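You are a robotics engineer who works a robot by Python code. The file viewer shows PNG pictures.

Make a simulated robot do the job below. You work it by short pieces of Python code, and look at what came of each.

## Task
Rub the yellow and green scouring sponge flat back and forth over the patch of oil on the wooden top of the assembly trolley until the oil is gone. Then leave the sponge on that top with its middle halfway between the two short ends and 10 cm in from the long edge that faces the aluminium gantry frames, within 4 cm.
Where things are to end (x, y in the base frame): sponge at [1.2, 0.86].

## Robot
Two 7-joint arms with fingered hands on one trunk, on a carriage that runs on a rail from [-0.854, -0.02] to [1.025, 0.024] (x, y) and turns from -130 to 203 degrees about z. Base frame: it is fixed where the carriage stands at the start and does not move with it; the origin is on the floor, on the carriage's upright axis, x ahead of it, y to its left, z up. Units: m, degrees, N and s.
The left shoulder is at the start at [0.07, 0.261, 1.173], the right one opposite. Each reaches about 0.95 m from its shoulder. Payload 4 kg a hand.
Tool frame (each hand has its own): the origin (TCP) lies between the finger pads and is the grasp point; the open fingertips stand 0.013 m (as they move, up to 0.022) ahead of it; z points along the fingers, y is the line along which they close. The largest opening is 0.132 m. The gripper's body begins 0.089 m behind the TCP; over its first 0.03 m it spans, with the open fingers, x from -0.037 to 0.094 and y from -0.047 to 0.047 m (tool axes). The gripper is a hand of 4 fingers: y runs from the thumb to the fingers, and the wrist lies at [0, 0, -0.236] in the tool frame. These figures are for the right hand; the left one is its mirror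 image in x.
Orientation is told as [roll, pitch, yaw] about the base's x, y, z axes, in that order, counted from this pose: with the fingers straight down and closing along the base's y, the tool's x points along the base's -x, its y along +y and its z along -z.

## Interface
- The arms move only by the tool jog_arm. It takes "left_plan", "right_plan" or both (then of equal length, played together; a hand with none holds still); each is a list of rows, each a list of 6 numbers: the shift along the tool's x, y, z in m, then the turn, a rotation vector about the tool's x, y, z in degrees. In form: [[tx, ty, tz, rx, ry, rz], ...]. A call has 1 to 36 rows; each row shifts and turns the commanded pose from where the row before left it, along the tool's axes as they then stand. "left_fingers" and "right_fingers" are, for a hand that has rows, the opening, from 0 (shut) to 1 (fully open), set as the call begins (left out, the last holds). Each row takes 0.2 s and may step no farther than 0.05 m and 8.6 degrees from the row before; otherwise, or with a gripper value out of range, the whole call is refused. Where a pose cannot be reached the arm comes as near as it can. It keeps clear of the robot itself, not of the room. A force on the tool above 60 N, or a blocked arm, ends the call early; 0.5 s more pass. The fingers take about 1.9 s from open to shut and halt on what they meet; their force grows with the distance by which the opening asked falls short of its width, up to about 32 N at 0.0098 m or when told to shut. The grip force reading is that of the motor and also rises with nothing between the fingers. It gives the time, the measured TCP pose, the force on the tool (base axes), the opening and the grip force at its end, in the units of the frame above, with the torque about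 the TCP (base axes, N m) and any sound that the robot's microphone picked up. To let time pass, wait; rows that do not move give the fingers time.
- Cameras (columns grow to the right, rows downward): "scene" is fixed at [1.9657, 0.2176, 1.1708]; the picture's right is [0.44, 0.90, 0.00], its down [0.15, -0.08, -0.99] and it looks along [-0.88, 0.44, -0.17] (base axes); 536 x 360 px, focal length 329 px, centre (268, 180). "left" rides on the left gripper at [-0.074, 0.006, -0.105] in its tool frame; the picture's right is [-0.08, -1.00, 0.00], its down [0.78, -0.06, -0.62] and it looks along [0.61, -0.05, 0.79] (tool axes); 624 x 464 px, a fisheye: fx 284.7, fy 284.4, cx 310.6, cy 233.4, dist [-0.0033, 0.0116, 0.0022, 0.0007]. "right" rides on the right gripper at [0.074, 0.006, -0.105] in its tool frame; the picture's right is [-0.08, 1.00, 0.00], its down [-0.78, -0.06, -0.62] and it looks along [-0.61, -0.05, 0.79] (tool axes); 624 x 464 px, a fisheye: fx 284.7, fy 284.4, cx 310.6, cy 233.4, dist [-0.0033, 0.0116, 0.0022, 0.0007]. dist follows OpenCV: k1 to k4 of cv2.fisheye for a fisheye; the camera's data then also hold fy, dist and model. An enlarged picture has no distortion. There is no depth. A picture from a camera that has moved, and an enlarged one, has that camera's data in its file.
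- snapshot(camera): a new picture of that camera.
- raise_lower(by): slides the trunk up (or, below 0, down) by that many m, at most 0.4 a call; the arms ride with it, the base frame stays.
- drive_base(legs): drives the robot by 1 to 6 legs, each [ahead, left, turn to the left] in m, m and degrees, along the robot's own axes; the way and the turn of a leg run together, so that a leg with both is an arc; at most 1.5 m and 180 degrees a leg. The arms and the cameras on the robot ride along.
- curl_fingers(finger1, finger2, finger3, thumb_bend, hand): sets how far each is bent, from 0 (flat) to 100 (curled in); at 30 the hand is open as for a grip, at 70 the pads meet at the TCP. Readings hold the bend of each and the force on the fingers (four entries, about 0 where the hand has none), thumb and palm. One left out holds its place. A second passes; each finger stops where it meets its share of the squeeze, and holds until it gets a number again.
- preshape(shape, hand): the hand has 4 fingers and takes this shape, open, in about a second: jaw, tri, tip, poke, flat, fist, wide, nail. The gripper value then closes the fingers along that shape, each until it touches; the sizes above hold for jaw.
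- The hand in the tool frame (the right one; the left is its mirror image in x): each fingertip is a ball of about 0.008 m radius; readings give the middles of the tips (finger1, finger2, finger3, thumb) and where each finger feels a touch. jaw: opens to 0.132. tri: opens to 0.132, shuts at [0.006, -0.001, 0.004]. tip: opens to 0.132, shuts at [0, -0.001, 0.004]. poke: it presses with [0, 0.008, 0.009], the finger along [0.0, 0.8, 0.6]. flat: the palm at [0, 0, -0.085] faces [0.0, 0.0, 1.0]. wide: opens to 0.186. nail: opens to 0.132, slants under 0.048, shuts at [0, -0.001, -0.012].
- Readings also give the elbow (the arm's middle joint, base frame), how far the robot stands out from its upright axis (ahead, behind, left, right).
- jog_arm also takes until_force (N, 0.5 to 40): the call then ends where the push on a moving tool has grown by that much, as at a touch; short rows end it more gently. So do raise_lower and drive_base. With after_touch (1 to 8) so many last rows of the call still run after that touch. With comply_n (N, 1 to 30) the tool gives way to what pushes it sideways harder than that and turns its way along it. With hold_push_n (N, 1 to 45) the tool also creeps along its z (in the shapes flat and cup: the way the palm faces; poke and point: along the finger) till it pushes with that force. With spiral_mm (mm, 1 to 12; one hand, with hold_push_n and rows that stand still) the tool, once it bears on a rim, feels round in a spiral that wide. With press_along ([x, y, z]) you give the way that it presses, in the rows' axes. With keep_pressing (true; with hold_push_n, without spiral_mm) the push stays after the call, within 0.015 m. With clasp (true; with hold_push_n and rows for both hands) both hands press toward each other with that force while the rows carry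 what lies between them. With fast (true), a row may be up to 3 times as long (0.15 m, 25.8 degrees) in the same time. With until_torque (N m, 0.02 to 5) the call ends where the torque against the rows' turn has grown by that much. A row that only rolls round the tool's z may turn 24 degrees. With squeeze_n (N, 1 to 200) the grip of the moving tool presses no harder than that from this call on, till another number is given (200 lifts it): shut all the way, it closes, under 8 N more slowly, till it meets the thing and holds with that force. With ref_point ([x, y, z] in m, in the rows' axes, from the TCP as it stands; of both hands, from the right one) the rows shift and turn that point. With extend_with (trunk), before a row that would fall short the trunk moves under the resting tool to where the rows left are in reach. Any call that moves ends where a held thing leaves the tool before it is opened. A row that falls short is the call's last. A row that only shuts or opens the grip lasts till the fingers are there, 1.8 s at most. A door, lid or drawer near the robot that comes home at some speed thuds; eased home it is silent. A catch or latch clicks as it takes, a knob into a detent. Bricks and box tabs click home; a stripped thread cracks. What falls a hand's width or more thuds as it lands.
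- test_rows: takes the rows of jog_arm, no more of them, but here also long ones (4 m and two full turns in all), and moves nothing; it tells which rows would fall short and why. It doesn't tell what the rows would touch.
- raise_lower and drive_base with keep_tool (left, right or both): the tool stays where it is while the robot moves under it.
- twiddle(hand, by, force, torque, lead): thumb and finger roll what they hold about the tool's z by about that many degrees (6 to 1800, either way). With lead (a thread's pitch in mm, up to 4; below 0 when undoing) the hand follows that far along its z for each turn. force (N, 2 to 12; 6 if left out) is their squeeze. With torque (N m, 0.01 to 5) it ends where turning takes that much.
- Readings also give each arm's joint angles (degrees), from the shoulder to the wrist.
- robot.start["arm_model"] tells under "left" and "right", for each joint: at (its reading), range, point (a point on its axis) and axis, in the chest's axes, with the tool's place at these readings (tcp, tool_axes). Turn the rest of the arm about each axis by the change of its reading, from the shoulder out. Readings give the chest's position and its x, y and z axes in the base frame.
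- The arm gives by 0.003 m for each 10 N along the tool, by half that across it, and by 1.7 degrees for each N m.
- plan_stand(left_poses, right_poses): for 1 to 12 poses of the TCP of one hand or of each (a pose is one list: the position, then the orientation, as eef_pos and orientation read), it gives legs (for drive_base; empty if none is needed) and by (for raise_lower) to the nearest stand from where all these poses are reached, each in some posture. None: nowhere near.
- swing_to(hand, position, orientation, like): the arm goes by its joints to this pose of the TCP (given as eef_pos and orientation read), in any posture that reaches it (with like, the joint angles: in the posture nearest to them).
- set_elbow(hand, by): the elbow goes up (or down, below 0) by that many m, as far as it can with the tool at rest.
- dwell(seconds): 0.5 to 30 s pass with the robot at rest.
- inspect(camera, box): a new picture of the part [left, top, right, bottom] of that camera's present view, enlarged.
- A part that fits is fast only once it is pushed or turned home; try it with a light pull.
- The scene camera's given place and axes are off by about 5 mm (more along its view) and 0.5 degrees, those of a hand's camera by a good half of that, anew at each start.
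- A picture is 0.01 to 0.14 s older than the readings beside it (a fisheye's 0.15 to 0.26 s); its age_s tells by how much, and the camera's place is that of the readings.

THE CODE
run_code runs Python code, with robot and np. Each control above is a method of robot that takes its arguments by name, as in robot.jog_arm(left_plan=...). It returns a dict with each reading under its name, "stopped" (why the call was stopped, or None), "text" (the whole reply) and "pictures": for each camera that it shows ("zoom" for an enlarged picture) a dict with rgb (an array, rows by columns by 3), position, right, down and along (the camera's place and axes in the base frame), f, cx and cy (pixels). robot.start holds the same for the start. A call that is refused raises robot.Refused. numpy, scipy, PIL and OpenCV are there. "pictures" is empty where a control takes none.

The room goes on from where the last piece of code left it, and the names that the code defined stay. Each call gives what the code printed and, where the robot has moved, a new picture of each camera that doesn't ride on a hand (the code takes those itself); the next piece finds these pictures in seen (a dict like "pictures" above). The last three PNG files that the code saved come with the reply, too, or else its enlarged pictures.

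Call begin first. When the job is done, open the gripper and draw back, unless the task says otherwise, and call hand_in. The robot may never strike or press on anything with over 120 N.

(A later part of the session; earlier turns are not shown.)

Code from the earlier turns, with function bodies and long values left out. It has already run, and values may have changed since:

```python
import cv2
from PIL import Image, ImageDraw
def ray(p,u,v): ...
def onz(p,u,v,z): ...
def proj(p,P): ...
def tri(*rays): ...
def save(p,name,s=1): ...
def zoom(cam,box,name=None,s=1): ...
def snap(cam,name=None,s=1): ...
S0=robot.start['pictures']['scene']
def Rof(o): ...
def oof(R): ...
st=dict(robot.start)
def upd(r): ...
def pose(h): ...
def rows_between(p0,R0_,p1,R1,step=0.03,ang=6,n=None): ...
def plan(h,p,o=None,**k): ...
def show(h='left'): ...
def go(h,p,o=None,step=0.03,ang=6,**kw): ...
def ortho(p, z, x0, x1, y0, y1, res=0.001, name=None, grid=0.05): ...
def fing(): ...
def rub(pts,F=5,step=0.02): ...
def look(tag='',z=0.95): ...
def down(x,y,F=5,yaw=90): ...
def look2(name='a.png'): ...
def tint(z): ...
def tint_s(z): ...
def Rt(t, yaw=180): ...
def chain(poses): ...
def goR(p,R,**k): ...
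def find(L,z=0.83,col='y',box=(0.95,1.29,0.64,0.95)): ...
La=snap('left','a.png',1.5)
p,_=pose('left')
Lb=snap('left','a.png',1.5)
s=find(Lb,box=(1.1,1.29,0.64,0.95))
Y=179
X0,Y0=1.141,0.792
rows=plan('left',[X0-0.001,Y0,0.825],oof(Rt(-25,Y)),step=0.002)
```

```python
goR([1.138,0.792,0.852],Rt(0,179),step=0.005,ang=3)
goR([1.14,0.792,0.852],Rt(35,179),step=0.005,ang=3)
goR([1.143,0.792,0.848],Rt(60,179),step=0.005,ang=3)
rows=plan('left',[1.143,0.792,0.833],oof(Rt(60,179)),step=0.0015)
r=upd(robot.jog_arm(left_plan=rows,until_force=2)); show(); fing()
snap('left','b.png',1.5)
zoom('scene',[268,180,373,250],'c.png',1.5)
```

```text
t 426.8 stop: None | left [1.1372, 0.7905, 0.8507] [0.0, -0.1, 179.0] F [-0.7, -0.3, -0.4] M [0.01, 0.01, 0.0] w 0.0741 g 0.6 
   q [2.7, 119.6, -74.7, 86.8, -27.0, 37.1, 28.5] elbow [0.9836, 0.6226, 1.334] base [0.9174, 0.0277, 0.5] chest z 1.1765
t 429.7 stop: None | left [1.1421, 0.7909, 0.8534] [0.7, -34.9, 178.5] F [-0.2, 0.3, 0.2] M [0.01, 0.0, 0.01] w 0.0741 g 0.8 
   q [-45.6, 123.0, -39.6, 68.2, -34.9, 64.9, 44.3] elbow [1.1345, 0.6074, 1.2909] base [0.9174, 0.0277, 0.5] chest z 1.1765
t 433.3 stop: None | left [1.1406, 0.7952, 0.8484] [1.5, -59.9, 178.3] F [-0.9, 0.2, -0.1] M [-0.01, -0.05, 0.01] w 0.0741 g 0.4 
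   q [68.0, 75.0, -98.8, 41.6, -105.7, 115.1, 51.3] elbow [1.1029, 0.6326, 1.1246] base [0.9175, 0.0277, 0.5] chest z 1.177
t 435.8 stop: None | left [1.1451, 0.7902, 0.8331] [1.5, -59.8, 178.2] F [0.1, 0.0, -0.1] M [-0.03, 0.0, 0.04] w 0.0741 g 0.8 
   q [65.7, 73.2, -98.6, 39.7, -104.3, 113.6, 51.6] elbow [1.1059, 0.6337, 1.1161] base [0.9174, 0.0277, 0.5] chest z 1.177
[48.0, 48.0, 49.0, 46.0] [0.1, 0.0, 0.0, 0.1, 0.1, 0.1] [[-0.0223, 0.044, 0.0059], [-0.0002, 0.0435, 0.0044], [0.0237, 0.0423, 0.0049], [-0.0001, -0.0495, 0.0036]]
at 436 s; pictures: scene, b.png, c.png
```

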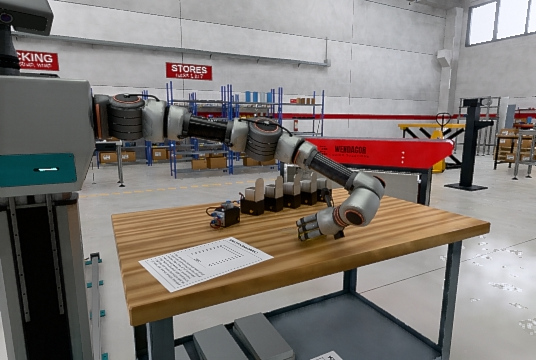

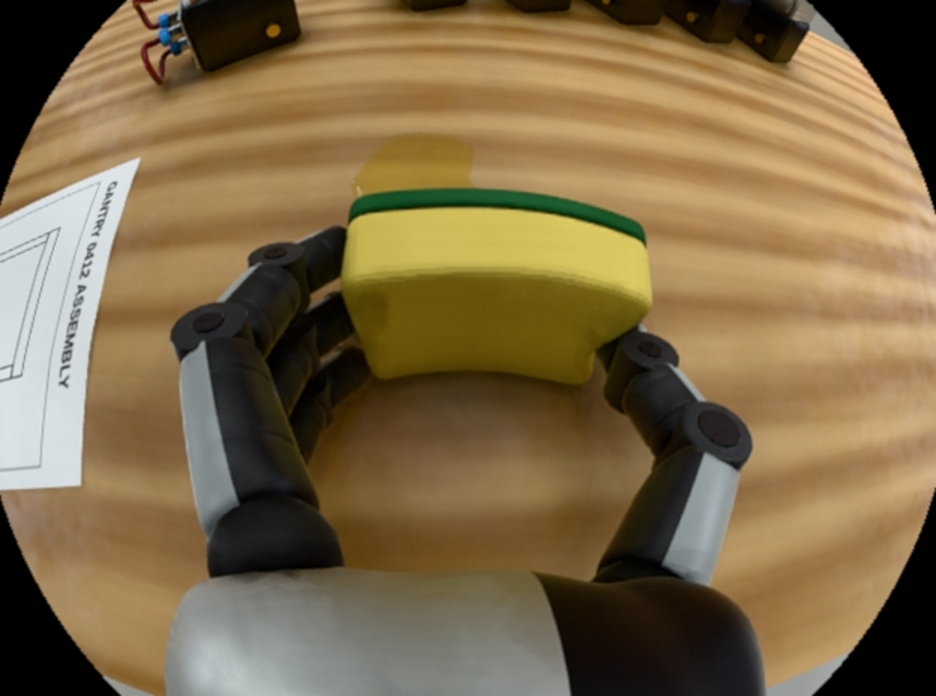

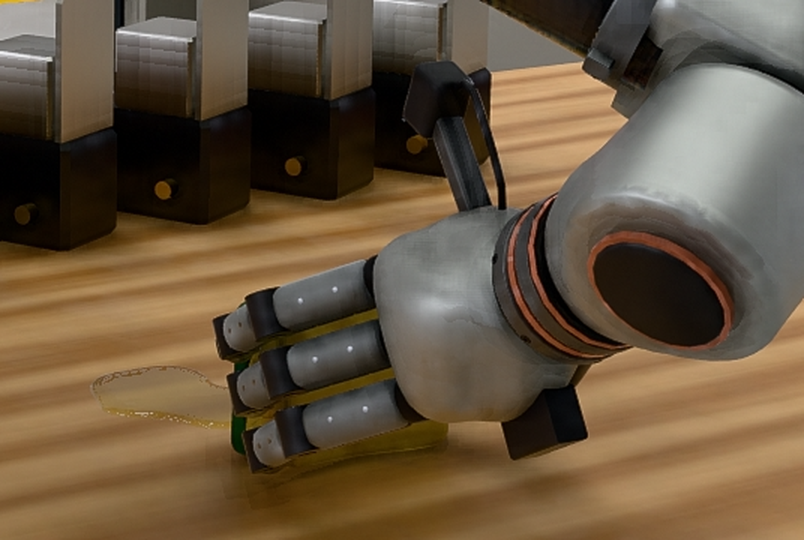

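```python
for f in (0.74,0.95):
    r=upd(robot.jog_arm(left_plan=[[0]*6]*5,left_fingers=f)); show()
goR([1.144,0.791,0.86],Rt(52,179),step=0.006,ang=3)
goR([1.143,0.792,0.92],Rt(25,179),step=0.01,ang=3)
goR([1.135,0.792,0.93],Rt(0,179),step=0.01,ang=3)
r=upd(robot.set_elbow(hand='left',by=0.2)); show()
Lc=snap('left','b.png',1.5)
ortho(Lc,0.863,1.06,1.22,0.72,0.88,0.00025,'a.png',0.02)
zoom('scene',[268,180,373,250],'c.png',1.5)
```

```text
t 437.5 stop: None | left [1.1448, 0.7902, 0.8333] [1.5, -59.8, 178.2] F [-0.6, 0.2, -0.2] M [-0.02, -0.02, -0.02] w 0.0984 g 0.0 
   q [65.7, 73.3, -98.6, 39.8, -104.3, 113.6, 51.7] elbow [1.1059, 0.6337, 1.1161] base [0.9174, 0.0277, 0.5] chest z 1.177
t 439.3 stop: None | left [1.1448, 0.7902, 0.8333] [1.5, -59.8, 178.2] F [-0.2, 0.0, 0.3] M [-0.03, -0.02, 0.0] w 0.1253 g 0.0 
   q [65.7, 73.3, -98.6, 39.8, -104.3, 113.6, 51.7] elbow [1.1059, 0.6337, 1.1161] base [0.9174, 0.0277, 0.5] chest z 1.177
t 440.7 stop: None | left [1.1432, 0.79, 0.8602] [1.4, -52.3, 178.2] F [0.4, -0.1, 0.4] M [-0.02, -0.01, 0.04] w 0.1253 g 0.0 
   q [70.2, 81.4, -95.6, 50.9, -104.2, 113.3, 54.9] elbow [1.0661, 0.6464, 1.1446] base [0.9174, 0.0277, 0.5] chest z 1.1769
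t 443.2 stop: None | left [1.1441, 0.7921, 0.9212] [0.5, -25.2, 179.2] F [-0.8, -0.3, -0.4] M [0.0, -0.04, 0.0] w 0.1253 g 0.1 
   q [78.7, 101.0, -86.5, 71.1, -98.4, 105.2, 57.9] elbow [0.9448, 0.6571, 1.1819] base [0.9174, 0.0277, 0.5] chest z 1.1734
t 445.3 stop: None | left [1.1331, 0.7924, 0.9299] [0.1, -0.1, 178.8] F [0.4, -0.5, 0.3] M [0.03, -0.02, 0.02] w 0.1253 g 0.1 
   q [88.2, 116.7, -90.9, 81.8, -88.8, 87.7, 53.7] elbow [0.8454, 0.6277, 1.1759] base [0.9174, 0.0277, 0.5] chest z 1.1732
t 447.8 stop: None | left [1.1334, 0.7928, 0.93] [0.1, -0.1, 178.9] F [-0.9, 0.2, -0.4] M [0.01, 0.0, 0.0] w 0.1253 g 0.1 
   q [11.0, 126.7, -75.1, 87.3, -32.0, 47.0, 31.4] elbow [0.9556, 0.6006, 1.3721] base [0.9174, 0.0277, 0.5] chest z 1.1752
at 448 s; pictures: scene, b.png, a.png, c.png
```

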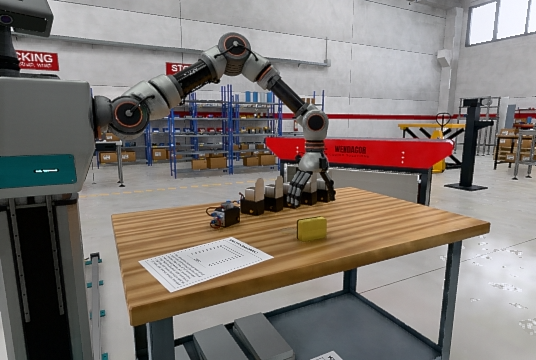

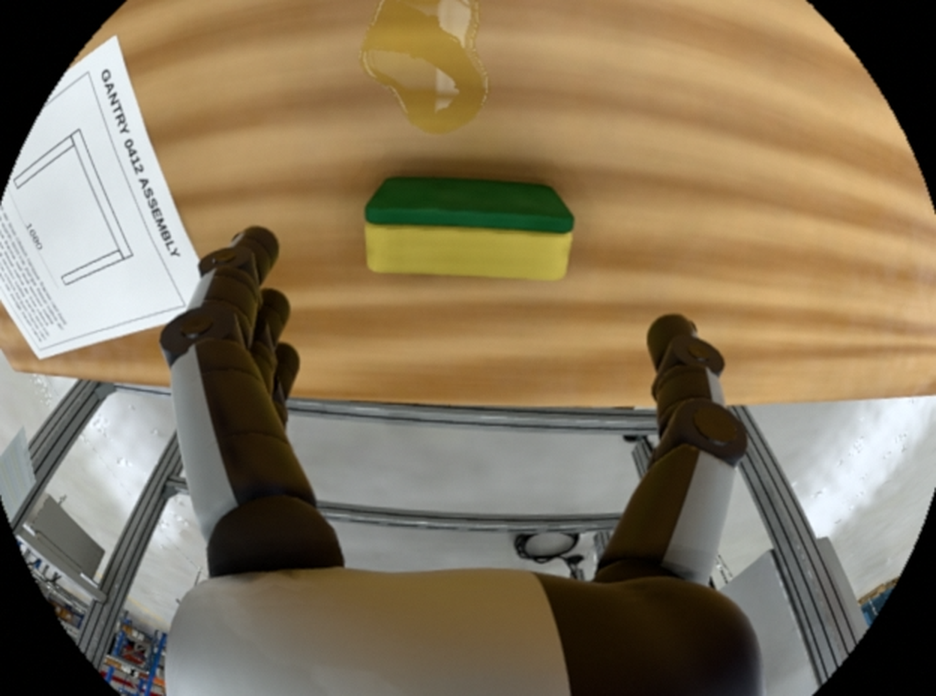

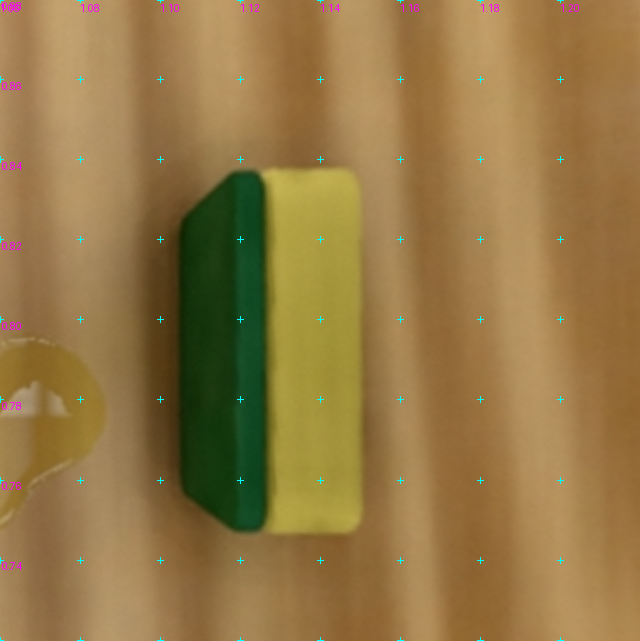

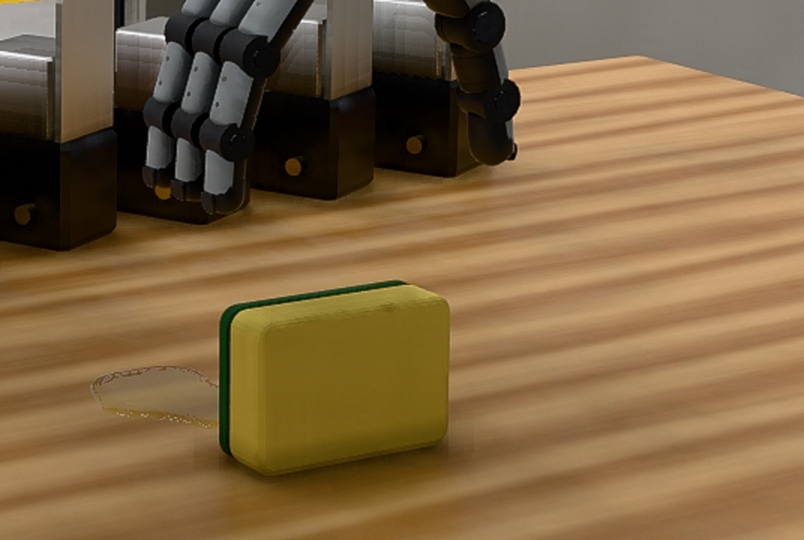

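```python
goR([1.11,0.792,0.90],Rt(-25,180),step=0.01,ang=3)
assert st['left_elbow'][2]>1.15
goR([1.098,0.792,0.88],Rt(-48,180),step=0.01,ang=3)
assert st['left_elbow'][2]>1.12
goR([1.118,0.792,0.85],Rt(-48,180),step=0.006)
rows=plan('left',[1.128,0.792,0.836],oof(Rt(-48,180)),step=0.002)
r=upd(robot.jog_arm(left_plan=rows,until_force=3)); show()
for f in (0.76,0.64):
    r=upd(robot.jog_arm(left_plan=[[0]*6]*5,left_fingers=f)); show()
r=upd(robot.dwell(seconds=1)); show(); fing()
snap('left','b.png',1.5)
zoom('scene',[258,180,363,250],'c.png',1.5)
```

```text
t 450.0 stop: None | left [1.1108, 0.7917, 0.8984] [0.2, 25.5, 179.9] F [-0.2, 0.5, 0.1] M [0.0, -0.02, 0.01] w 0.1253 g 0.1 
   q [49.2, 128.6, -104.2, 93.2, -22.4, 34.9, 9.4] elbow [0.8227, 0.5947, 1.3038] base [0.9174, 0.0277, 0.5] chest z 1.1752
t 451.9 stop: None | left [1.0991, 0.7939, 0.8787] [-0.1, 47.8, -179.7] F [-0.4, 0.7, -0.5] M [0.02, 0.01, 0.02] w 0.1253 g 0.1 
   q [82.1, 136.0, -122.9, 90.5, -15.2, 37.5, -11.2] elbow [0.7354, 0.562, 1.1937] base [0.9174, 0.0277, 0.5] chest z 1.1752
t 453.6 stop: None | left [1.1168, 0.7898, 0.8508] [0.0, 47.7, 179.7] F [0.2, 0.6, -0.1] M [0.01, -0.02, 0.01] w 0.1253 g 0.0 
   q [85.7, 133.3, -126.9, 89.4, -15.1, 35.0, -12.5] elbow [0.746, 0.5732, 1.1751] base [0.9174, 0.0277, 0.5] chest z 1.1752
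t 455.9 stop: None | left [1.1265, 0.7911, 0.8383] [-0.3, 48.5, 179.4] F [0.3, 0.7, 1.0] M [0.02, -0.01, 0.02] w 0.1253 g 0.1 
   q [88.8, 132.0, -129.4, 88.2, -14.6, 33.9, -13.7] elbow [0.754, 0.5784, 1.1602] base [0.9174, 0.0277, 0.5] chest z 1.1752
t 457.9 stop: None | left [1.1263, 0.791, 0.8383] [-0.3, 48.5, 179.4] F [0.0, -0.4, 0.5] M [0.01, -0.01, -0.01] w 0.0992 g 0.1 
   q [88.7, 132.1, -129.4, 88.2, -14.7, 33.9, -13.7] elbow [0.754, 0.5784, 1.1602] base [0.9174, 0.0277, 0.5] chest z 1.1752
t 459.8 stop: None | left [1.1263, 0.791, 0.8383] [-0.3, 48.5, 179.4] F [-0.2, 0.5, 0.6] M [0.03, -0.02, -0.01] w 0.0719 g 1.1 
   q [88.7, 132.1, -129.4, 88.3, -14.7, 33.9, -13.7] elbow [0.754, 0.5784, 1.1602] base [0.9174, 0.0277, 0.5] chest z 1.1752
t 460.8 stop: None | left [1.1263, 0.791, 0.8383] [-0.3, 48.5, 179.4] F [-0.1, -0.7, 0.2] M [0.01, 0.01, 0.0] w 0.0731 g 0.9 
   q [88.7, 132.1, -129.4, 88.3, -14.7, 33.9, -13.7] elbow [0.754, 0.5784, 1.1602] base [0.9174, 0.0277, 0.5] chest z 1.1752
[50.0, 48.0, 49.0, 47.0] [0.0, 0.1, 0.0, 0.0, 0.0, 0.0] [[-0.0227, 0.0411, 0.005], [0.0, 0.0441, 0.0047], [0.0231, 0.0431, 0.0058], [-0.0005, -0.0493, 0.004]]
at 461 s; pictures: scene, b.png, c.png
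```

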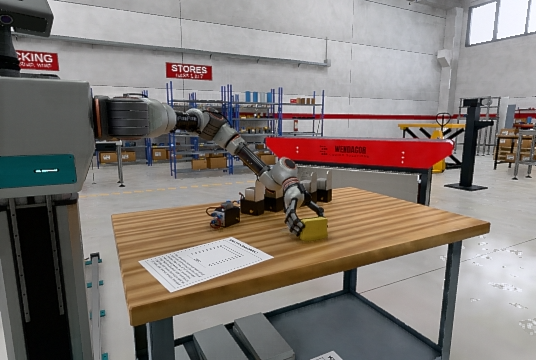

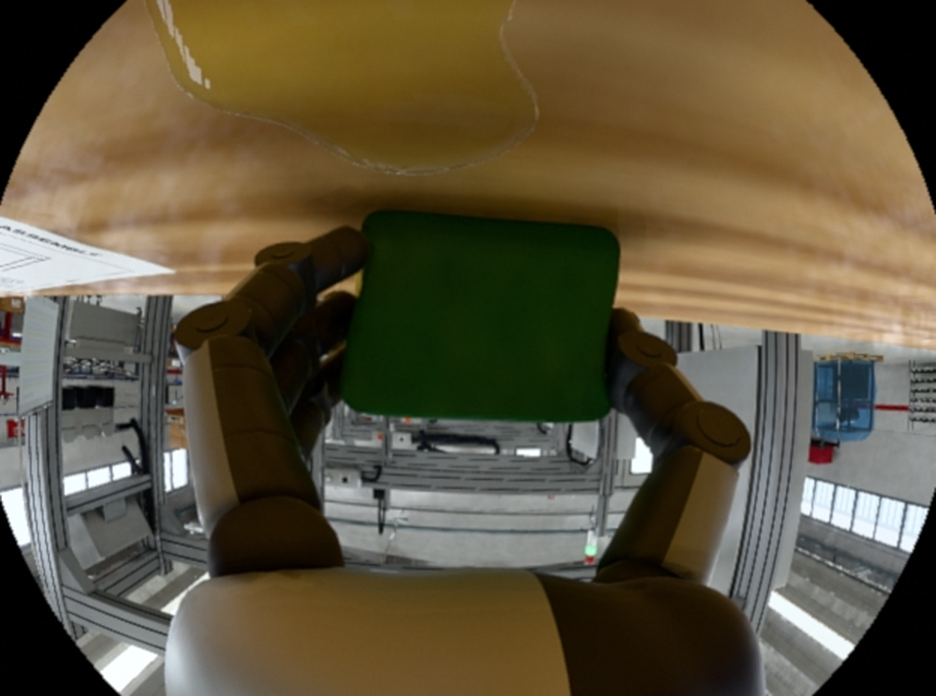

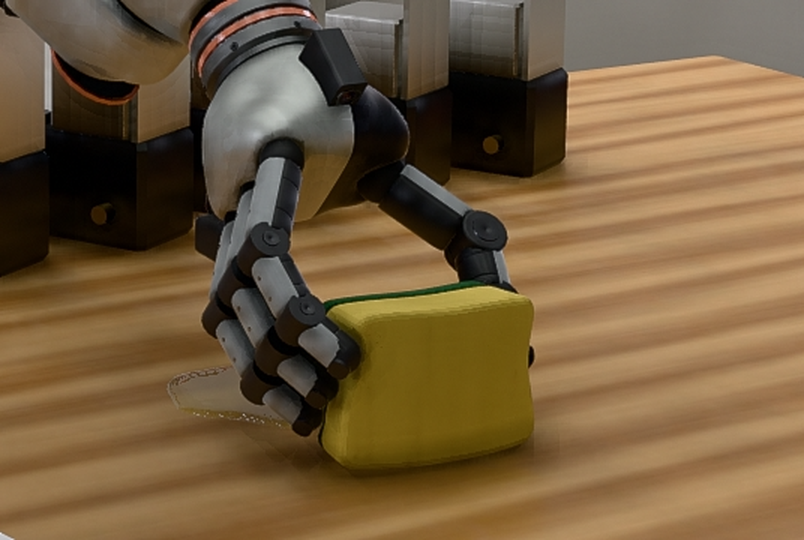

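```python
goR([1.128,0.792,0.852],Rt(-46,180),step=0.004)
goR([1.137,0.792,0.853],Rt(0,180),step=0.005,ang=3)
goR([1.143,0.792,0.842],Rt(32,180),step=0.005,ang=3)
rows=plan('left',[1.143,0.792,0.8285],oof(Rt(32,180)),step=0.0015)
r=upd(robot.jog_arm(left_plan=rows,until_force=2)); show(); fing()
zoom('scene',[268,180,373,250],'a.png',1.5)
for f in (0.76,0.92):
    r=upd(robot.jog_arm(left_plan=[[0]*6]*5,left_fingers=f)); show()
goR([1.144,0.792,0.87],Rt(25,180),step=0.008,ang=3)
goR([1.14,0.792,0.92],Rt(0,180),step=0.01,ang=4)
go('left',[1.14,0.792,0.92],[0,0,90],ang=6,left_fingers=0.66)
Le=snap('left','b.png',1.5); s=find(Le,col='g')
```

```text
t 461.9 stop: None | left [1.1287, 0.7935, 0.8512] [-0.1, 45.9, -179.9] F [0.1, 0.9, 0.1] M [0.01, 0.0, 0.01] w 0.0732 g 0.4 
   q [83.4, 130.9, -125.9, 89.7, -15.1, 32.9, -10.1] elbow [0.7577, 0.5807, 1.1803] base [0.9174, 0.0277, 0.5] chest z 1.1752
t 465.5 stop: None | left [1.1366, 0.7916, 0.8519] [0.2, -0.2, 179.9] F [-0.5, 0.0, -0.3] M [0.01, 0.0, -0.01] w 0.0732 g 0.4 
   q [11.1, 117.9, -76.5, 84.7, -36.4, 41.5, 35.6] elbow [0.9623, 0.6289, 1.3212] base [0.9174, 0.0277, 0.5] chest z 1.1742
t 468.0 stop: None | left [1.1434, 0.7941, 0.8426] [0.0, -32.1, -179.8] F [0.4, -0.3, -0.7] M [0.01, 0.01, -0.02] w 0.0732 g 0.2 
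   q [-34.6, 112.8, -31.8, 65.6, -53.2, 71.6, 53.3] elbow [1.0799, 0.6351, 1.2663] base [0.9174, 0.0277, 0.5] chest z 1.174
t 470.3 stop: None | left [1.1434, 0.7903, 0.8299] [0.0, -32.1, -179.8] F [-0.1, 0.6, 0.5] M [0.0, -0.01, 0.0] w 0.0732 g 0.1 
   q [-37.0, 111.9, -29.8, 65.5, -53.7, 70.5, 54.2] elbow [1.0816, 0.633, 1.2565] base [0.9174, 0.0277, 0.5] chest z 1.174
[50.0, 48.0, 49.0, 47.0] [0.0, 0.0, 0.0, 0.1, 0.1, 0.0] [[-0.0227, 0.0411, 0.005], [0.0, 0.0441, 0.0047], [0.0231, 0.0431, 0.0058], [-0.0001, -0.0498, 0.0043]]
t 472.2 stop: None | left [1.1432, 0.7903, 0.8299] [0.1, -32.1, -179.8] F [-0.1, 0.4, 0.2] M [0.01, -0.01, 0.0] w 0.1021 g 0.0 
   q [-37.0, 111.8, -29.8, 65.5, -53.7, 70.5, 54.1] elbow [1.0846, 0.6332, 1.2581] base [0.9174, 0.0277, 0.5] chest z 1.1753
t 474.0 stop: None | left [1.1433, 0.7903, 0.8299] [0.1, -32.1, -179.8] F [-0.4, 0.1, -0.6] M [0.01, 0.03, -0.04] w 0.1222 g 0.0 
   q [-37.0, 111.8, -29.8, 65.5, -53.7, 70.5, 54.1] elbow [1.0846, 0.6332, 1.2581] base [0.9174, 0.0277, 0.5] chest z 1.1753
t 475.6 stop: None | left [1.1439, 0.7914, 0.8705] [-0.2, -24.6, 179.9] F [-0.3, 1.0, -0.3] M [-0.03, 0.0, 0.01] w 0.1222 g 0.0 
   q [-18.1, 115.6, -45.7, 72.4, -51.0, 65.9, 51.3] elbow [1.0493, 0.6292, 1.3014] base [0.9174, 0.0277, 0.5] chest z 1.1753
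t 477.5 stop: None | left [1.1402, 0.7921, 0.9197] [0.1, 0.0, 179.8] F [-0.3, 0.4, -0.6] M [-0.03, 0.01, 0.04] w 0.1222 g 0.1 
   q [16.7, 123.8, -74.6, 85.6, -39.7, 49.7, 37.6] elbow [0.9395, 0.6088, 1.3494] base [0.9174, 0.0277, 0.5] chest z 1.1744
t 480.8 stop: None | left [1.1408, 0.7933, 0.9183] [0.0, -0.3, 89.8] F [0.7, -0.6, 0.3] M [0.01, 0.0, -0.02] w 0.0864 g 0.0 
   q [33.7, 120.1, -76.6, 83.5, -56.0, 58.4, -43.4] elbow [0.9025, 0.6206, 1.3129] base [0.9174, 0.0277, 0.5] chest z 1.1756
sponge [1.1440e+00 7.8790e-01 9.1000e-02 6.1600e-02 8.7337e+01]
at 481 s; pictures: scene, a.png, b.png
```

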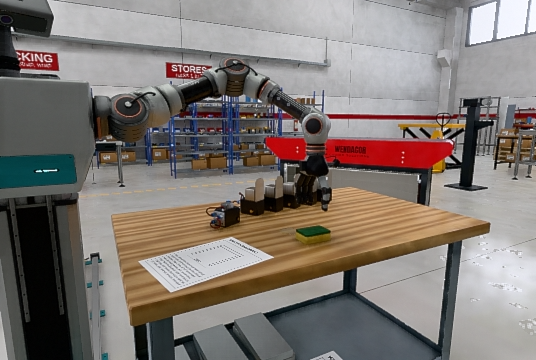

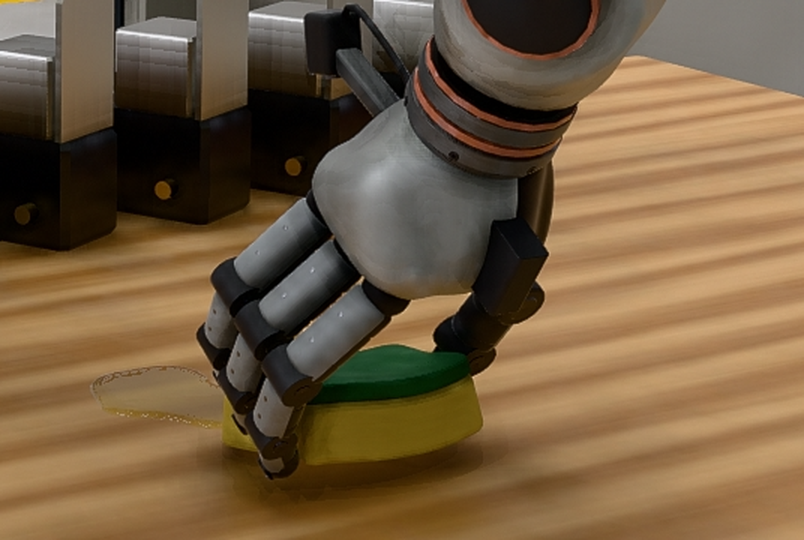

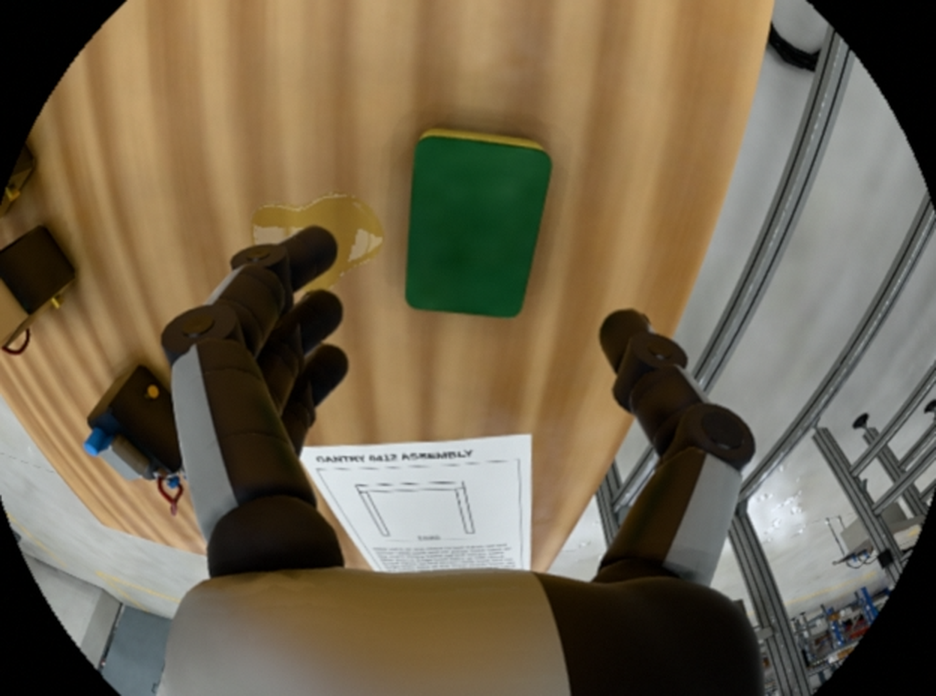

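```python
r=upd(robot.dwell(seconds=0.6))
Le=snap('left'); s=find(Le,col='g')
go('left',[s[0],s[1],0.85],[0,0,s[4]],step=0.012)
go('left',[s[0],s[1],0.8245],[0,0,s[4]],step=0.004)
for f in (0.48,0.30):
    r=upd(robot.jog_arm(left_plan=[[0]*6]*5,left_fingers=f)); show()
r=upd(robot.dwell(seconds=1)); fing()
go('left',[s[0],s[1],0.842],[0,0,90],step=0.005)
down(1.0,0.76,F=5)
for x in (1.0,1.03,1.06,1.09,1.125):
    r=rub([(x,0.83),(x,0.70)]*2,F=5,step=0.022)
    if r['stopped'] or st['left_eef_pos'][2]<0.8152: break
p,_=pose('left')
go('left',[p[0],p[1],0.85],[0,0,90],step=0.012)
go('left',[1.06,0.70,1.04],[0,0,90],step=0.025)
r=upd(robot.dwell(seconds=0.6))
snap('left','a.png',1.5); zoom('left',[200,0,430,115],'b.png',1.5); zoom('scene',[236,200,356,280],'c.png',2)
```

```text
sponge [1.1448e+00 7.8720e-01 9.1500e-02 6.1500e-02 9.0000e+01]
t 482.9 stop: None | left [1.1436, 0.7888, 0.8497] [0.1, 0.2, 89.9] F [0.1, 0.4, 0.1] M [-0.02, 0.0, 0.01] w 0.0864 g 0.0 
   q [33.3, 114.0, -81.9, 82.2, -56.5, 51.4, -42.5] elbow [0.9195, 0.635, 1.2798] base [0.9174, 0.0277, 0.5] chest z 1.1756
t 484.8 stop: None | left [1.1446, 0.7848, 0.8259] [0.1, 0.1, 89.9] F [0.3, 0.6, -0.3] M [-0.01, 0.01, 0.02] w 0.0864 g 0.0 
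   q [33.0, 111.8, -83.8, 81.6, -56.6, 48.6, -42.2] elbow [0.9284, 0.6406, 1.2675] base [0.9174, 0.0277, 0.5] chest z 1.1756
t 486.9 stop: None | left [1.1447, 0.7847, 0.8259] [0.1, 0.1, 89.9] F [-0.7, -0.1, 0.1] M [0.02, 0.03, -0.01] w 0.0641 g 0.0 
   q [32.9, 111.8, -83.8, 81.7, -56.6, 48.6, -42.2] elbow [0.9284, 0.6406, 1.2675] base [0.9174, 0.0277, 0.5] chest z 1.1756
t 488.4 stop: None | left [1.1446, 0.7857, 0.8266] [0.1, 0.1, 89.9] F [-0.8, 0.4, 1.3] M [0.0, 0.01, -0.02] w 0.0355 g 3.9 
   q [32.9, 111.8, -83.7, 81.7, -56.6, 48.7, -42.2] elbow [0.928, 0.6405, 1.2691] base [0.9174, 0.0277, 0.5] chest z 1.1756
[58.0, 58.0, 57.0, 58.0] [0.0, 0.0, 0.0, 0.0, 0.1, 0.0] [[-0.0231, 0.0272, 0.006], [0.0002, 0.0275, 0.0062], [0.0234, 0.0293, 0.0063], [-0.0009, -0.0322, 0.0043]]
t 490.8 stop: None | left [1.1459, 0.7887, 0.8387] [0.1, 0.1, 89.9] F [0.0, -0.1, -0.7] M [-0.01, 0.01, 0.02] w 0.0397 g 0.8 
   q [32.9, 112.8, -82.4, 81.7, -56.5, 50.2, -42.4] elbow [0.9271, 0.6355, 1.2735] base [0.9174, 0.0277, 0.5] chest z 1.1756
t 492.8 stop: None | left [0.9984, 0.7576, 0.843] [0.1, 0.0, 90.4] F [-0.6, 0.8, -0.2] M [-0.01, 0.01, 0.01] w 0.0397 g 0.9 
   q [43.3, 128.2, -104.8, 95.1, -53.5, 40.2, -54.6] elbow [0.8347, 0.5946, 1.3206] base [0.9174, 0.0277, 0.5] chest z 1.1756
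t 493.9 stop: None | left [0.9998, 0.7611, 0.8268] [-0.1, -0.2, 90.0] F [-0.7, -0.2, 0.7] M [-0.04, 0.0, -0.02] w 0.0397 g 0.7 
   q [44.1, 126.3, -106.6, 94.0, -53.7, 38.3, -54.9] elbow [0.8406, 0.6005, 1.3096] base [0.9174, 0.0277, 0.5] chest z 1.1757
t 495.3 stop: None | left [0.9999, 0.7587, 0.8242] [-0.1, -0.4, 90.0] F [-0.6, -0.3, 3.1] M [0.02, -0.02, 0.0] w 0.0401 g 0.7 
   q [44.2, 126.0, -107.0, 93.9, -53.7, 38.0, -54.9] elbow [0.8396, 0.6017, 1.3073] base [0.9174, 0.0277, 0.5] chest z 1.1757
t 500.2 stop: None | left [1.0022, 0.7019, 0.8206] [-0.1, -0.6, 89.8] F [-0.6, 2.0, 5.1] M [-0.01, 0.03, 0.01] w 0.0398 g 1.4 
   q [36.7, 128.4, -105.3, 105.8, -57.0, 29.0, -47.6] elbow [0.8554, 0.5914, 1.3367] base [0.9174, 0.0277, 0.5] chest z 1.1756
t 505.5 stop: None | left [1.0271, 0.6998, 0.8204] [-0.1, -0.7, 89.9] F [0.3, 2.2, 5.2] M [0.08, -0.01, 0.03] w 0.0398 g 0.9 
   q [31.8, 126.2, -100.0, 105.7, -56.1, 28.5, -44.4] elbow [0.8773, 0.6012, 1.3377] base [0.9174, 0.0277, 0.5] chest z 1.1749
t 510.9 stop: None | left [1.0628, 0.7004, 0.8218] [-0.1, -0.7, 89.8] F [0.9, 2.0, 4.4] M [-0.01, -0.03, 0.05] w 0.0398 g 1.0 
   q [26.7, 123.8, -93.3, 104.8, -55.8, 29.2, -40.5] elbow [0.9039, 0.61, 1.3384] base [0.9174, 0.0277, 0.5] chest z 1.1749
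t 516.4 stop: None | left [1.0905, 0.699, 0.8217] [-0.1, -0.6, 89.9] F [-0.9, 1.5, 4.9] M [0.02, -0.01, 0.01] w 0.0398 g 1.0 
   q [22.6, 122.0, -87.4, 103.8, -55.9, 30.2, -37.2] elbow [0.9165, 0.6151, 1.3325] base [0.9174, 0.0277, 0.5] chest z 1.1749
t 521.9 stop: None | left [1.1242, 0.7012, 0.8219] [-0.2, -0.6, 89.9] F [0.7, 2.3, 5.1] M [-0.01, 0.02, 0.05] w 0.0398 g 0.8 
   q [18.6, 119.6, -80.2, 101.6, -56.7, 32.7, -33.2] elbow [0.9403, 0.6228, 1.3249] base [0.9174, 0.0277, 0.5] chest z 1.1749
t 522.9 stop: None | left [1.1231, 0.6988, 0.848] [0.2, 0.2, 90.1] F [0.1, -0.2, -1.2] M [0.03, -0.01, -0.03] w 0.0398 g 0.6 
   q [19.9, 122.7, -79.4, 102.7, -54.8, 36.2, -34.8] elbow [0.9308, 0.6129, 1.3413] base [0.9174, 0.0277, 0.5] chest z 1.1749
t 525.1 stop: None | left [1.0619, 0.7022, 1.039] [0.2, 0.3, 90.1] F [0.2, -0.3, -0.3] M [0.02, 0.0, -0.01] w 0.0397 g 0.2 
   q [33.5, 146.1, -76.7, 105.6, -48.0, 60.2, -46.7] elbow [0.8314, 0.5139, 1.4232] base [0.9174, 0.0277, 0.5] chest z 1.1742
at 526 s; pictures: scene, a.png, b.png, c.png
```

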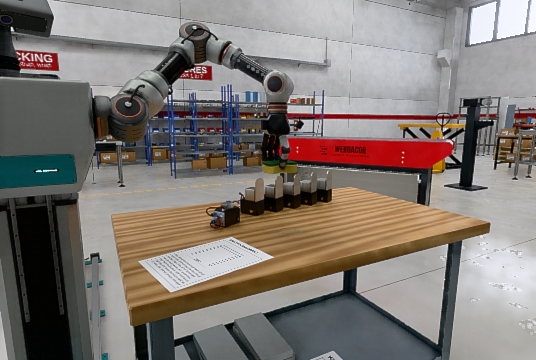

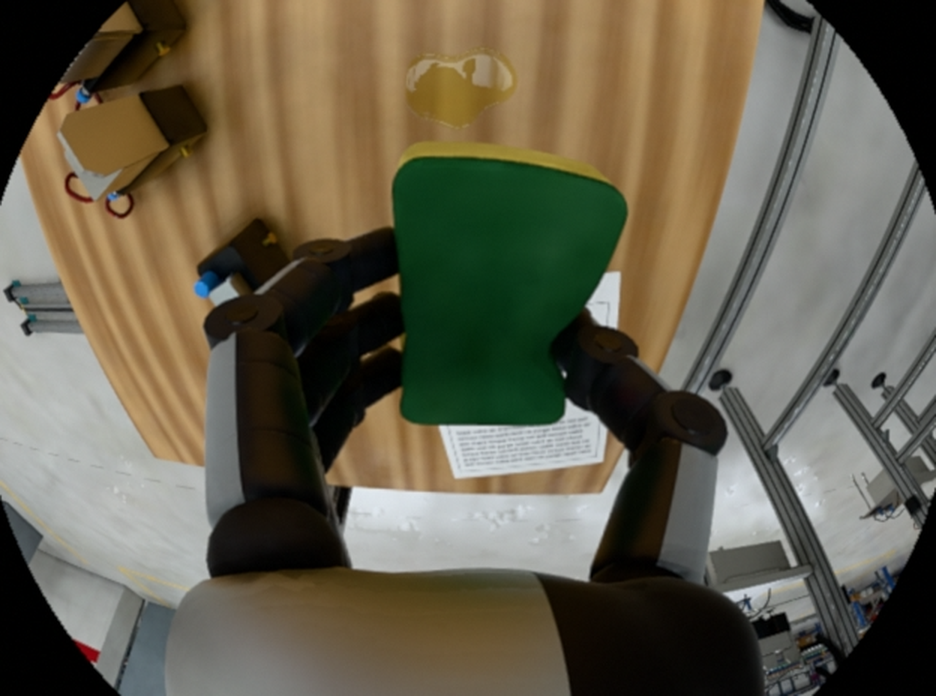

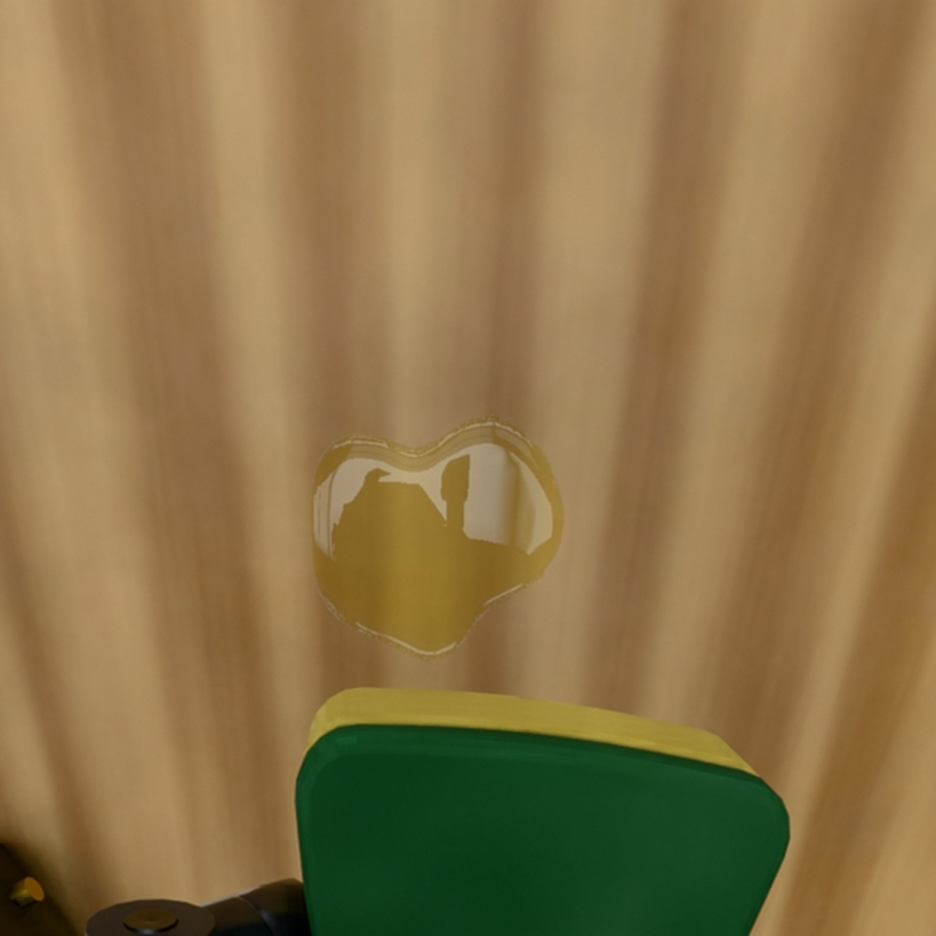

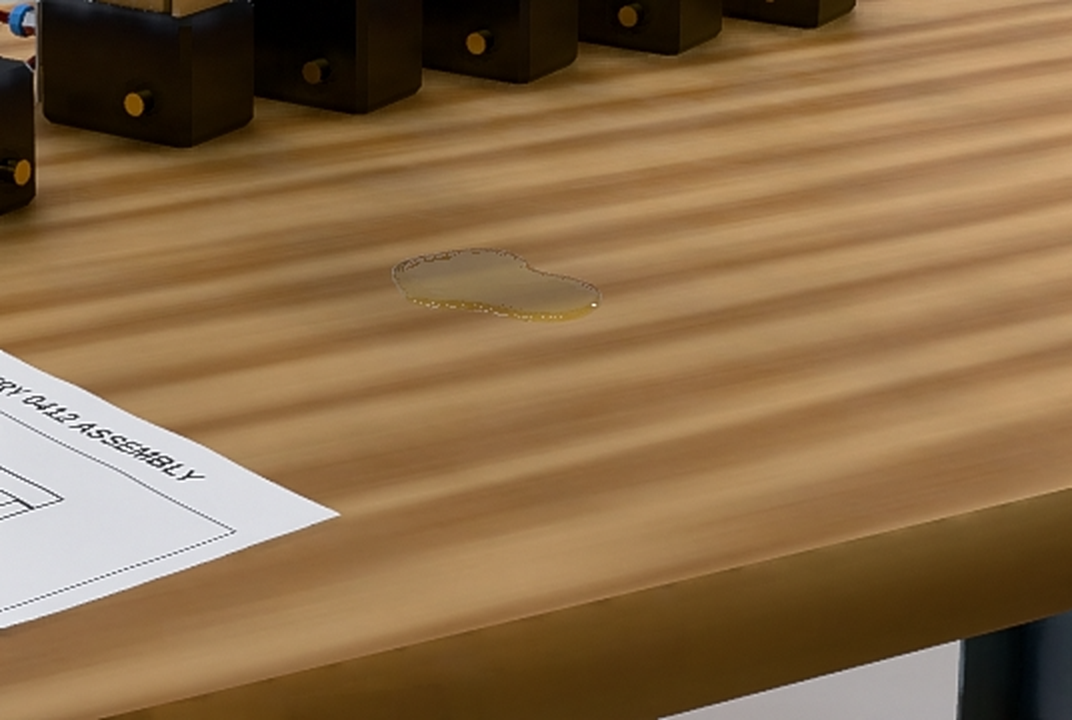

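```python
go('left',[1.195,0.857,0.88],[0,0,91],step=0.02)
go('left',[1.195,0.857,0.836],[0,0,91],step=0.008)
rows=plan('left',[1.195,0.857,0.8245],[0,0,91],step=0.0015)
r=upd(robot.jog_arm(left_plan=rows,until_force=2)); show()
for f in (0.48,0.70):
    r=upd(robot.jog_arm(left_plan=[[0]*6]*5,left_fingers=f)); show()
go('left',[1.195,0.857,0.88],[0,0,91],step=0.008)
go('left',[1.195,0.857,0.96],[0,0,91],step=0.015,left_fingers=1.0)
r=upd(robot.dwell(seconds=0.8))
Lf=snap('left','a.png',1.5); s=find(Lf,col='g')
ortho(Lf,0.80,1.0,1.36,0.66,0.98,0.0005,'b.png',0.05)
```

```text
t 528.7 stop: None | left [1.1943, 0.8546, 0.8809] [-0.1, 0.0, 91.0] F [0.5, 1.2, -0.5] M [-0.03, -0.01, -0.01] w 0.0397 g 0.5 
   q [21.8, 106.1, -65.2, 61.6, -52.8, 63.1, -48.9] elbow [0.9677, 0.6481, 1.2517] base [0.9174, 0.0277, 0.5] chest z 1.1744
t 530.3 stop: None | left [1.1933, 0.8579, 0.8368] [-0.1, -0.1, 91.0] F [-0.3, -0.4, 0.4] M [-0.02, 0.01, 0.01] w 0.0397 g 0.8 
   q [21.3, 102.0, -67.9, 59.2, -52.0, 59.3, -50.0] elbow [0.9766, 0.6534, 1.2246] base [0.9174, 0.0277, 0.5] chest z 1.1744
t 532.8 stop: stopped in row 9 (left hand): the force on the tool changed by as much as was asked; the commanded pose now lies on the row's line, as far along as the tool got | left [1.1968, 0.8581, 0.8264] [0.0, -0.2, 91.0] F [-0.3, 1.1, 1.1] M [0.01, 0.0, -0.01] w 0.0398 g 0.8 
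   q [20.9, 100.7, -67.8, 58.2, -52.2, 58.8, -50.0] elbow [0.9789, 0.656, 1.2171] base [0.9174, 0.0277, 0.5] chest z 1.1744
t 534.6 stop: None | left [1.1969, 0.8581, 0.8259] [0.0, -0.2, 91.0] F [-0.7, -0.5, 0.4] M [0.02, 0.01, 0.02] w 0.0641 g 0.0 
   q [20.9, 100.6, -67.8, 58.2, -52.2, 58.7, -50.0] elbow [0.9789, 0.656, 1.2171] base [0.9174, 0.0277, 0.5] chest z 1.1744
t 536.6 stop: None | left [1.1969, 0.8581, 0.826] [0.0, -0.2, 91.0] F [-0.1, -1.2, 0.1] M [-0.03, 0.02, 0.01] w 0.0915 g 0.1 
   q [20.9, 100.6, -67.8, 58.2, -52.2, 58.7, -50.0] elbow [0.9789, 0.656, 1.2171] base [0.9174, 0.0277, 0.5] chest z 1.1744
t 538.4 stop: None | left [1.1956, 0.8583, 0.8777] [0.1, 0.2, 91.0] F [-0.3, -0.1, 0.3] M [0.0, 0.01, 0.03] w 0.0915 g 0.0 
   q [21.1, 105.2, -64.6, 60.2, -52.6, 63.5, -49.5] elbow [0.9707, 0.6477, 1.2447] base [0.9174, 0.0277, 0.5] chest z 1.1744
t 540.1 stop: None | left [1.1933, 0.854, 0.9583] [0.1, 0.2, 91.0] F [0.1, -0.4, 0.2] M [0.03, 0.03, 0.0] w 0.132 g 0.0 
   q [20.8, 112.0, -59.3, 62.2, -52.4, 70.7, -48.9] elbow [0.9579, 0.6369, 1.2872] base [0.9174, 0.0277, 0.5] chest z 1.1744
sponge [1.19930e+00 8.60800e-01 9.11000e-02 6.20000e-02 9.06585e+01]
at 541 s; pictures: scene, a.png, b.png
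```

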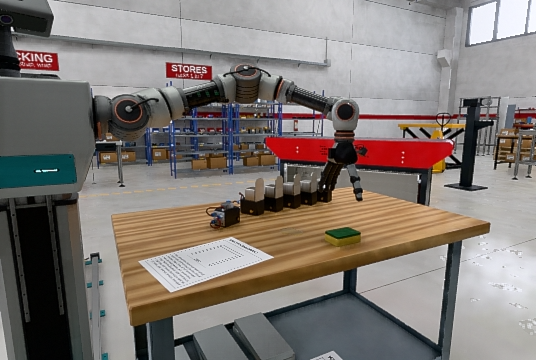

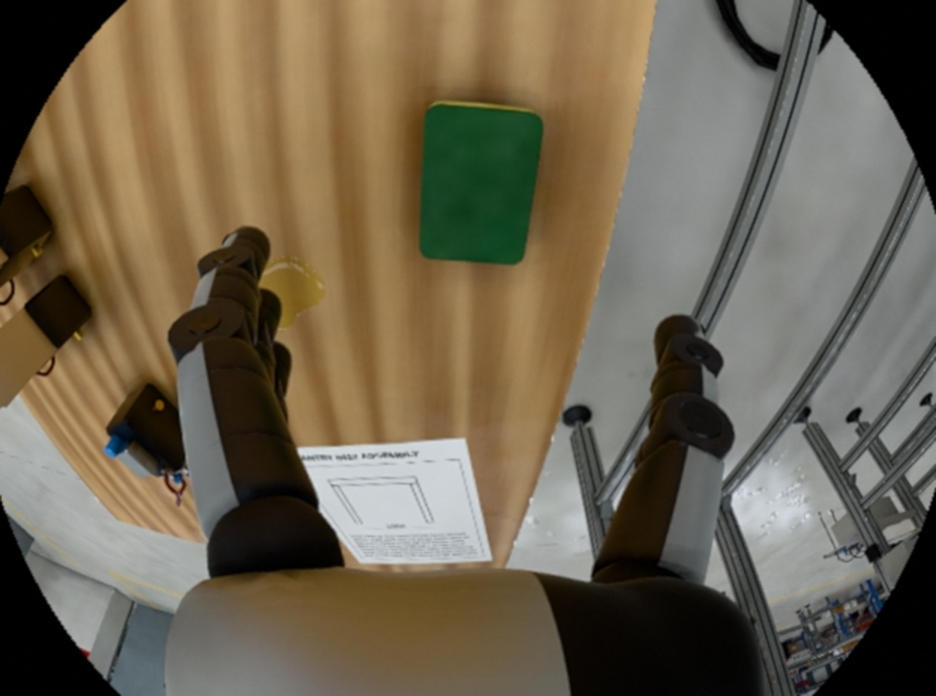

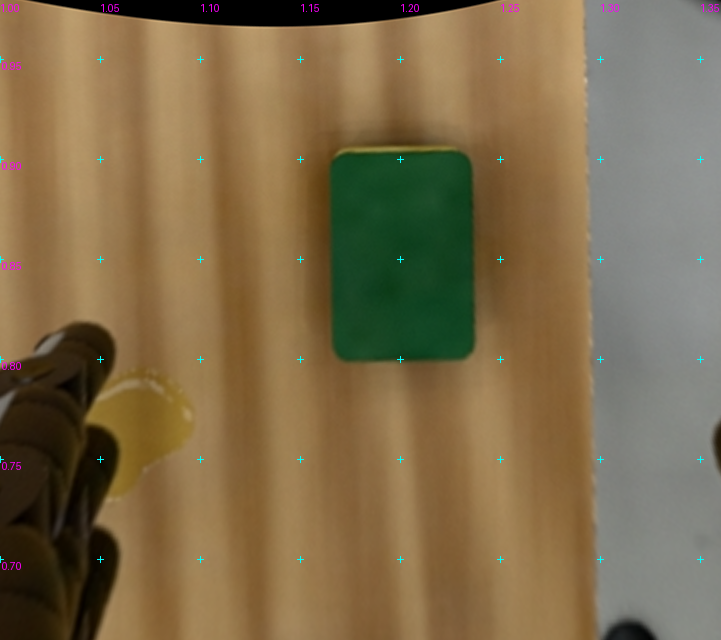

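```python
go('left',[1.19,0.62,1.08],[0,0,90],step=0.025)
r=upd(robot.dwell(seconds=1))
Sf=snap('scene')
A=np.vstack([S0['rgb'][160:330,100:500],Sf['rgb'][160:330,100:500]])
Image.fromarray(A).resize((400*3,340*3),Image.LANCZOS).save('a.png')
zoom('scene',[255,195,375,275],'b.png',2)
```

```text
t 543.6 stop: None | left [1.1899, 0.6217, 1.0818] [-0.1, -0.1, 89.8] F [0.1, 0.5, 0.1] M [0.02, 0.0, -0.01] w 0.132 g 0.0 
   q [32.1, 135.3, -48.9, 108.4, -55.8, 73.4, -17.8] elbow [0.8691, 0.5622, 1.3949] base [0.9174, 0.0277, 0.5] chest z 1.1738
at 545 s; pictures: scene, a.png, b.png
```

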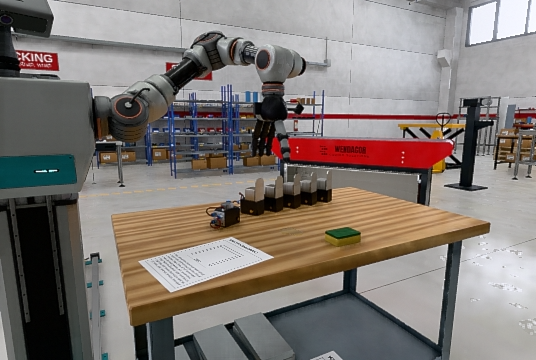

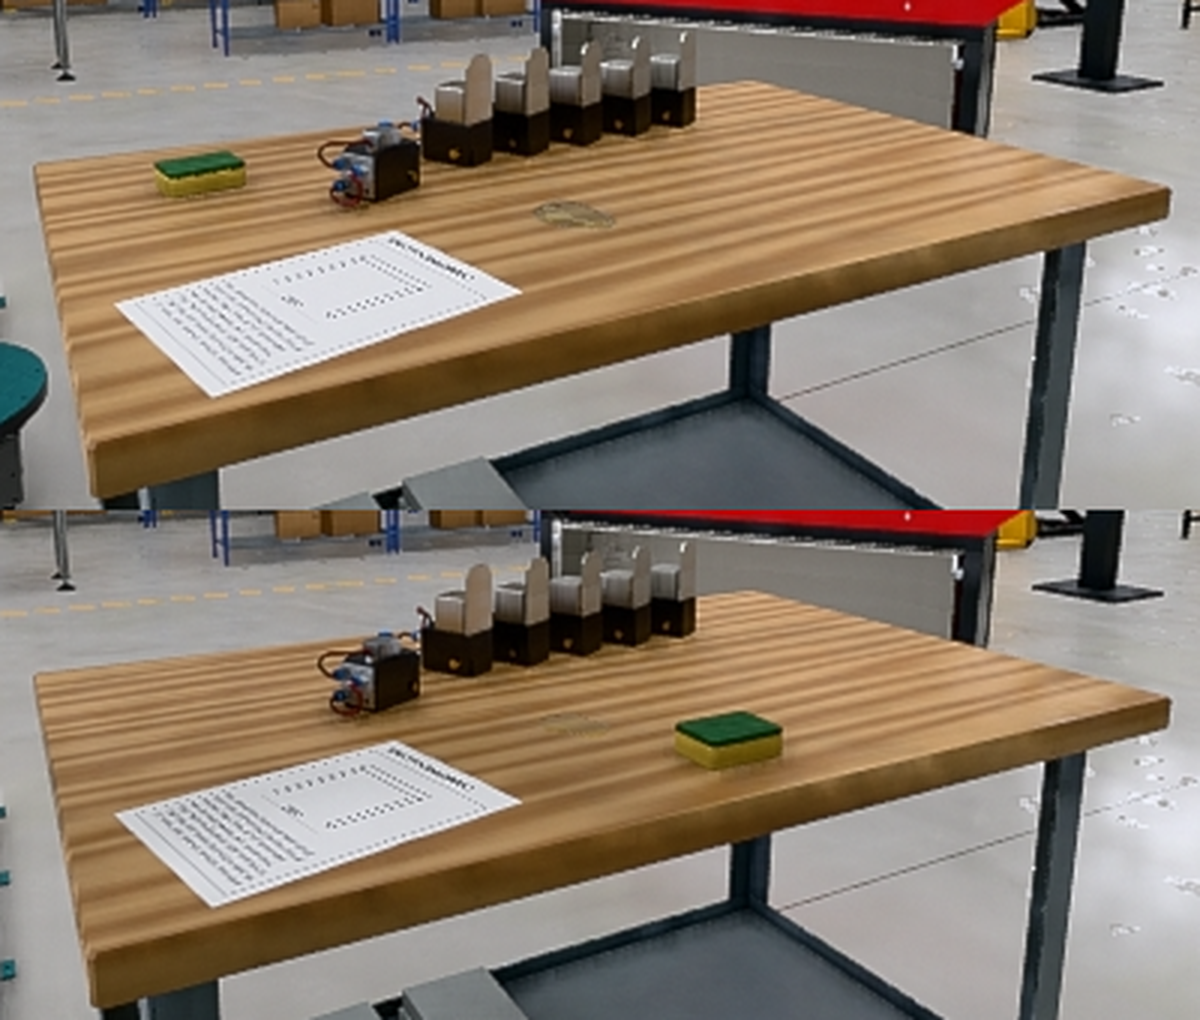

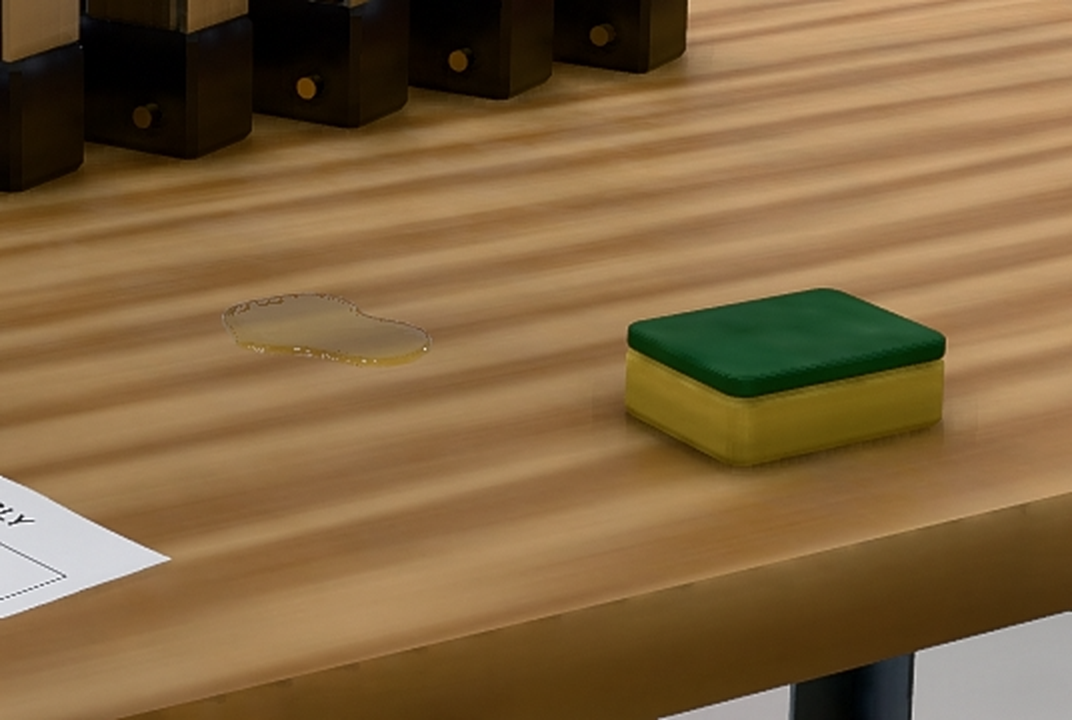

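Request:
hand_in()

```text
Handed in.
```

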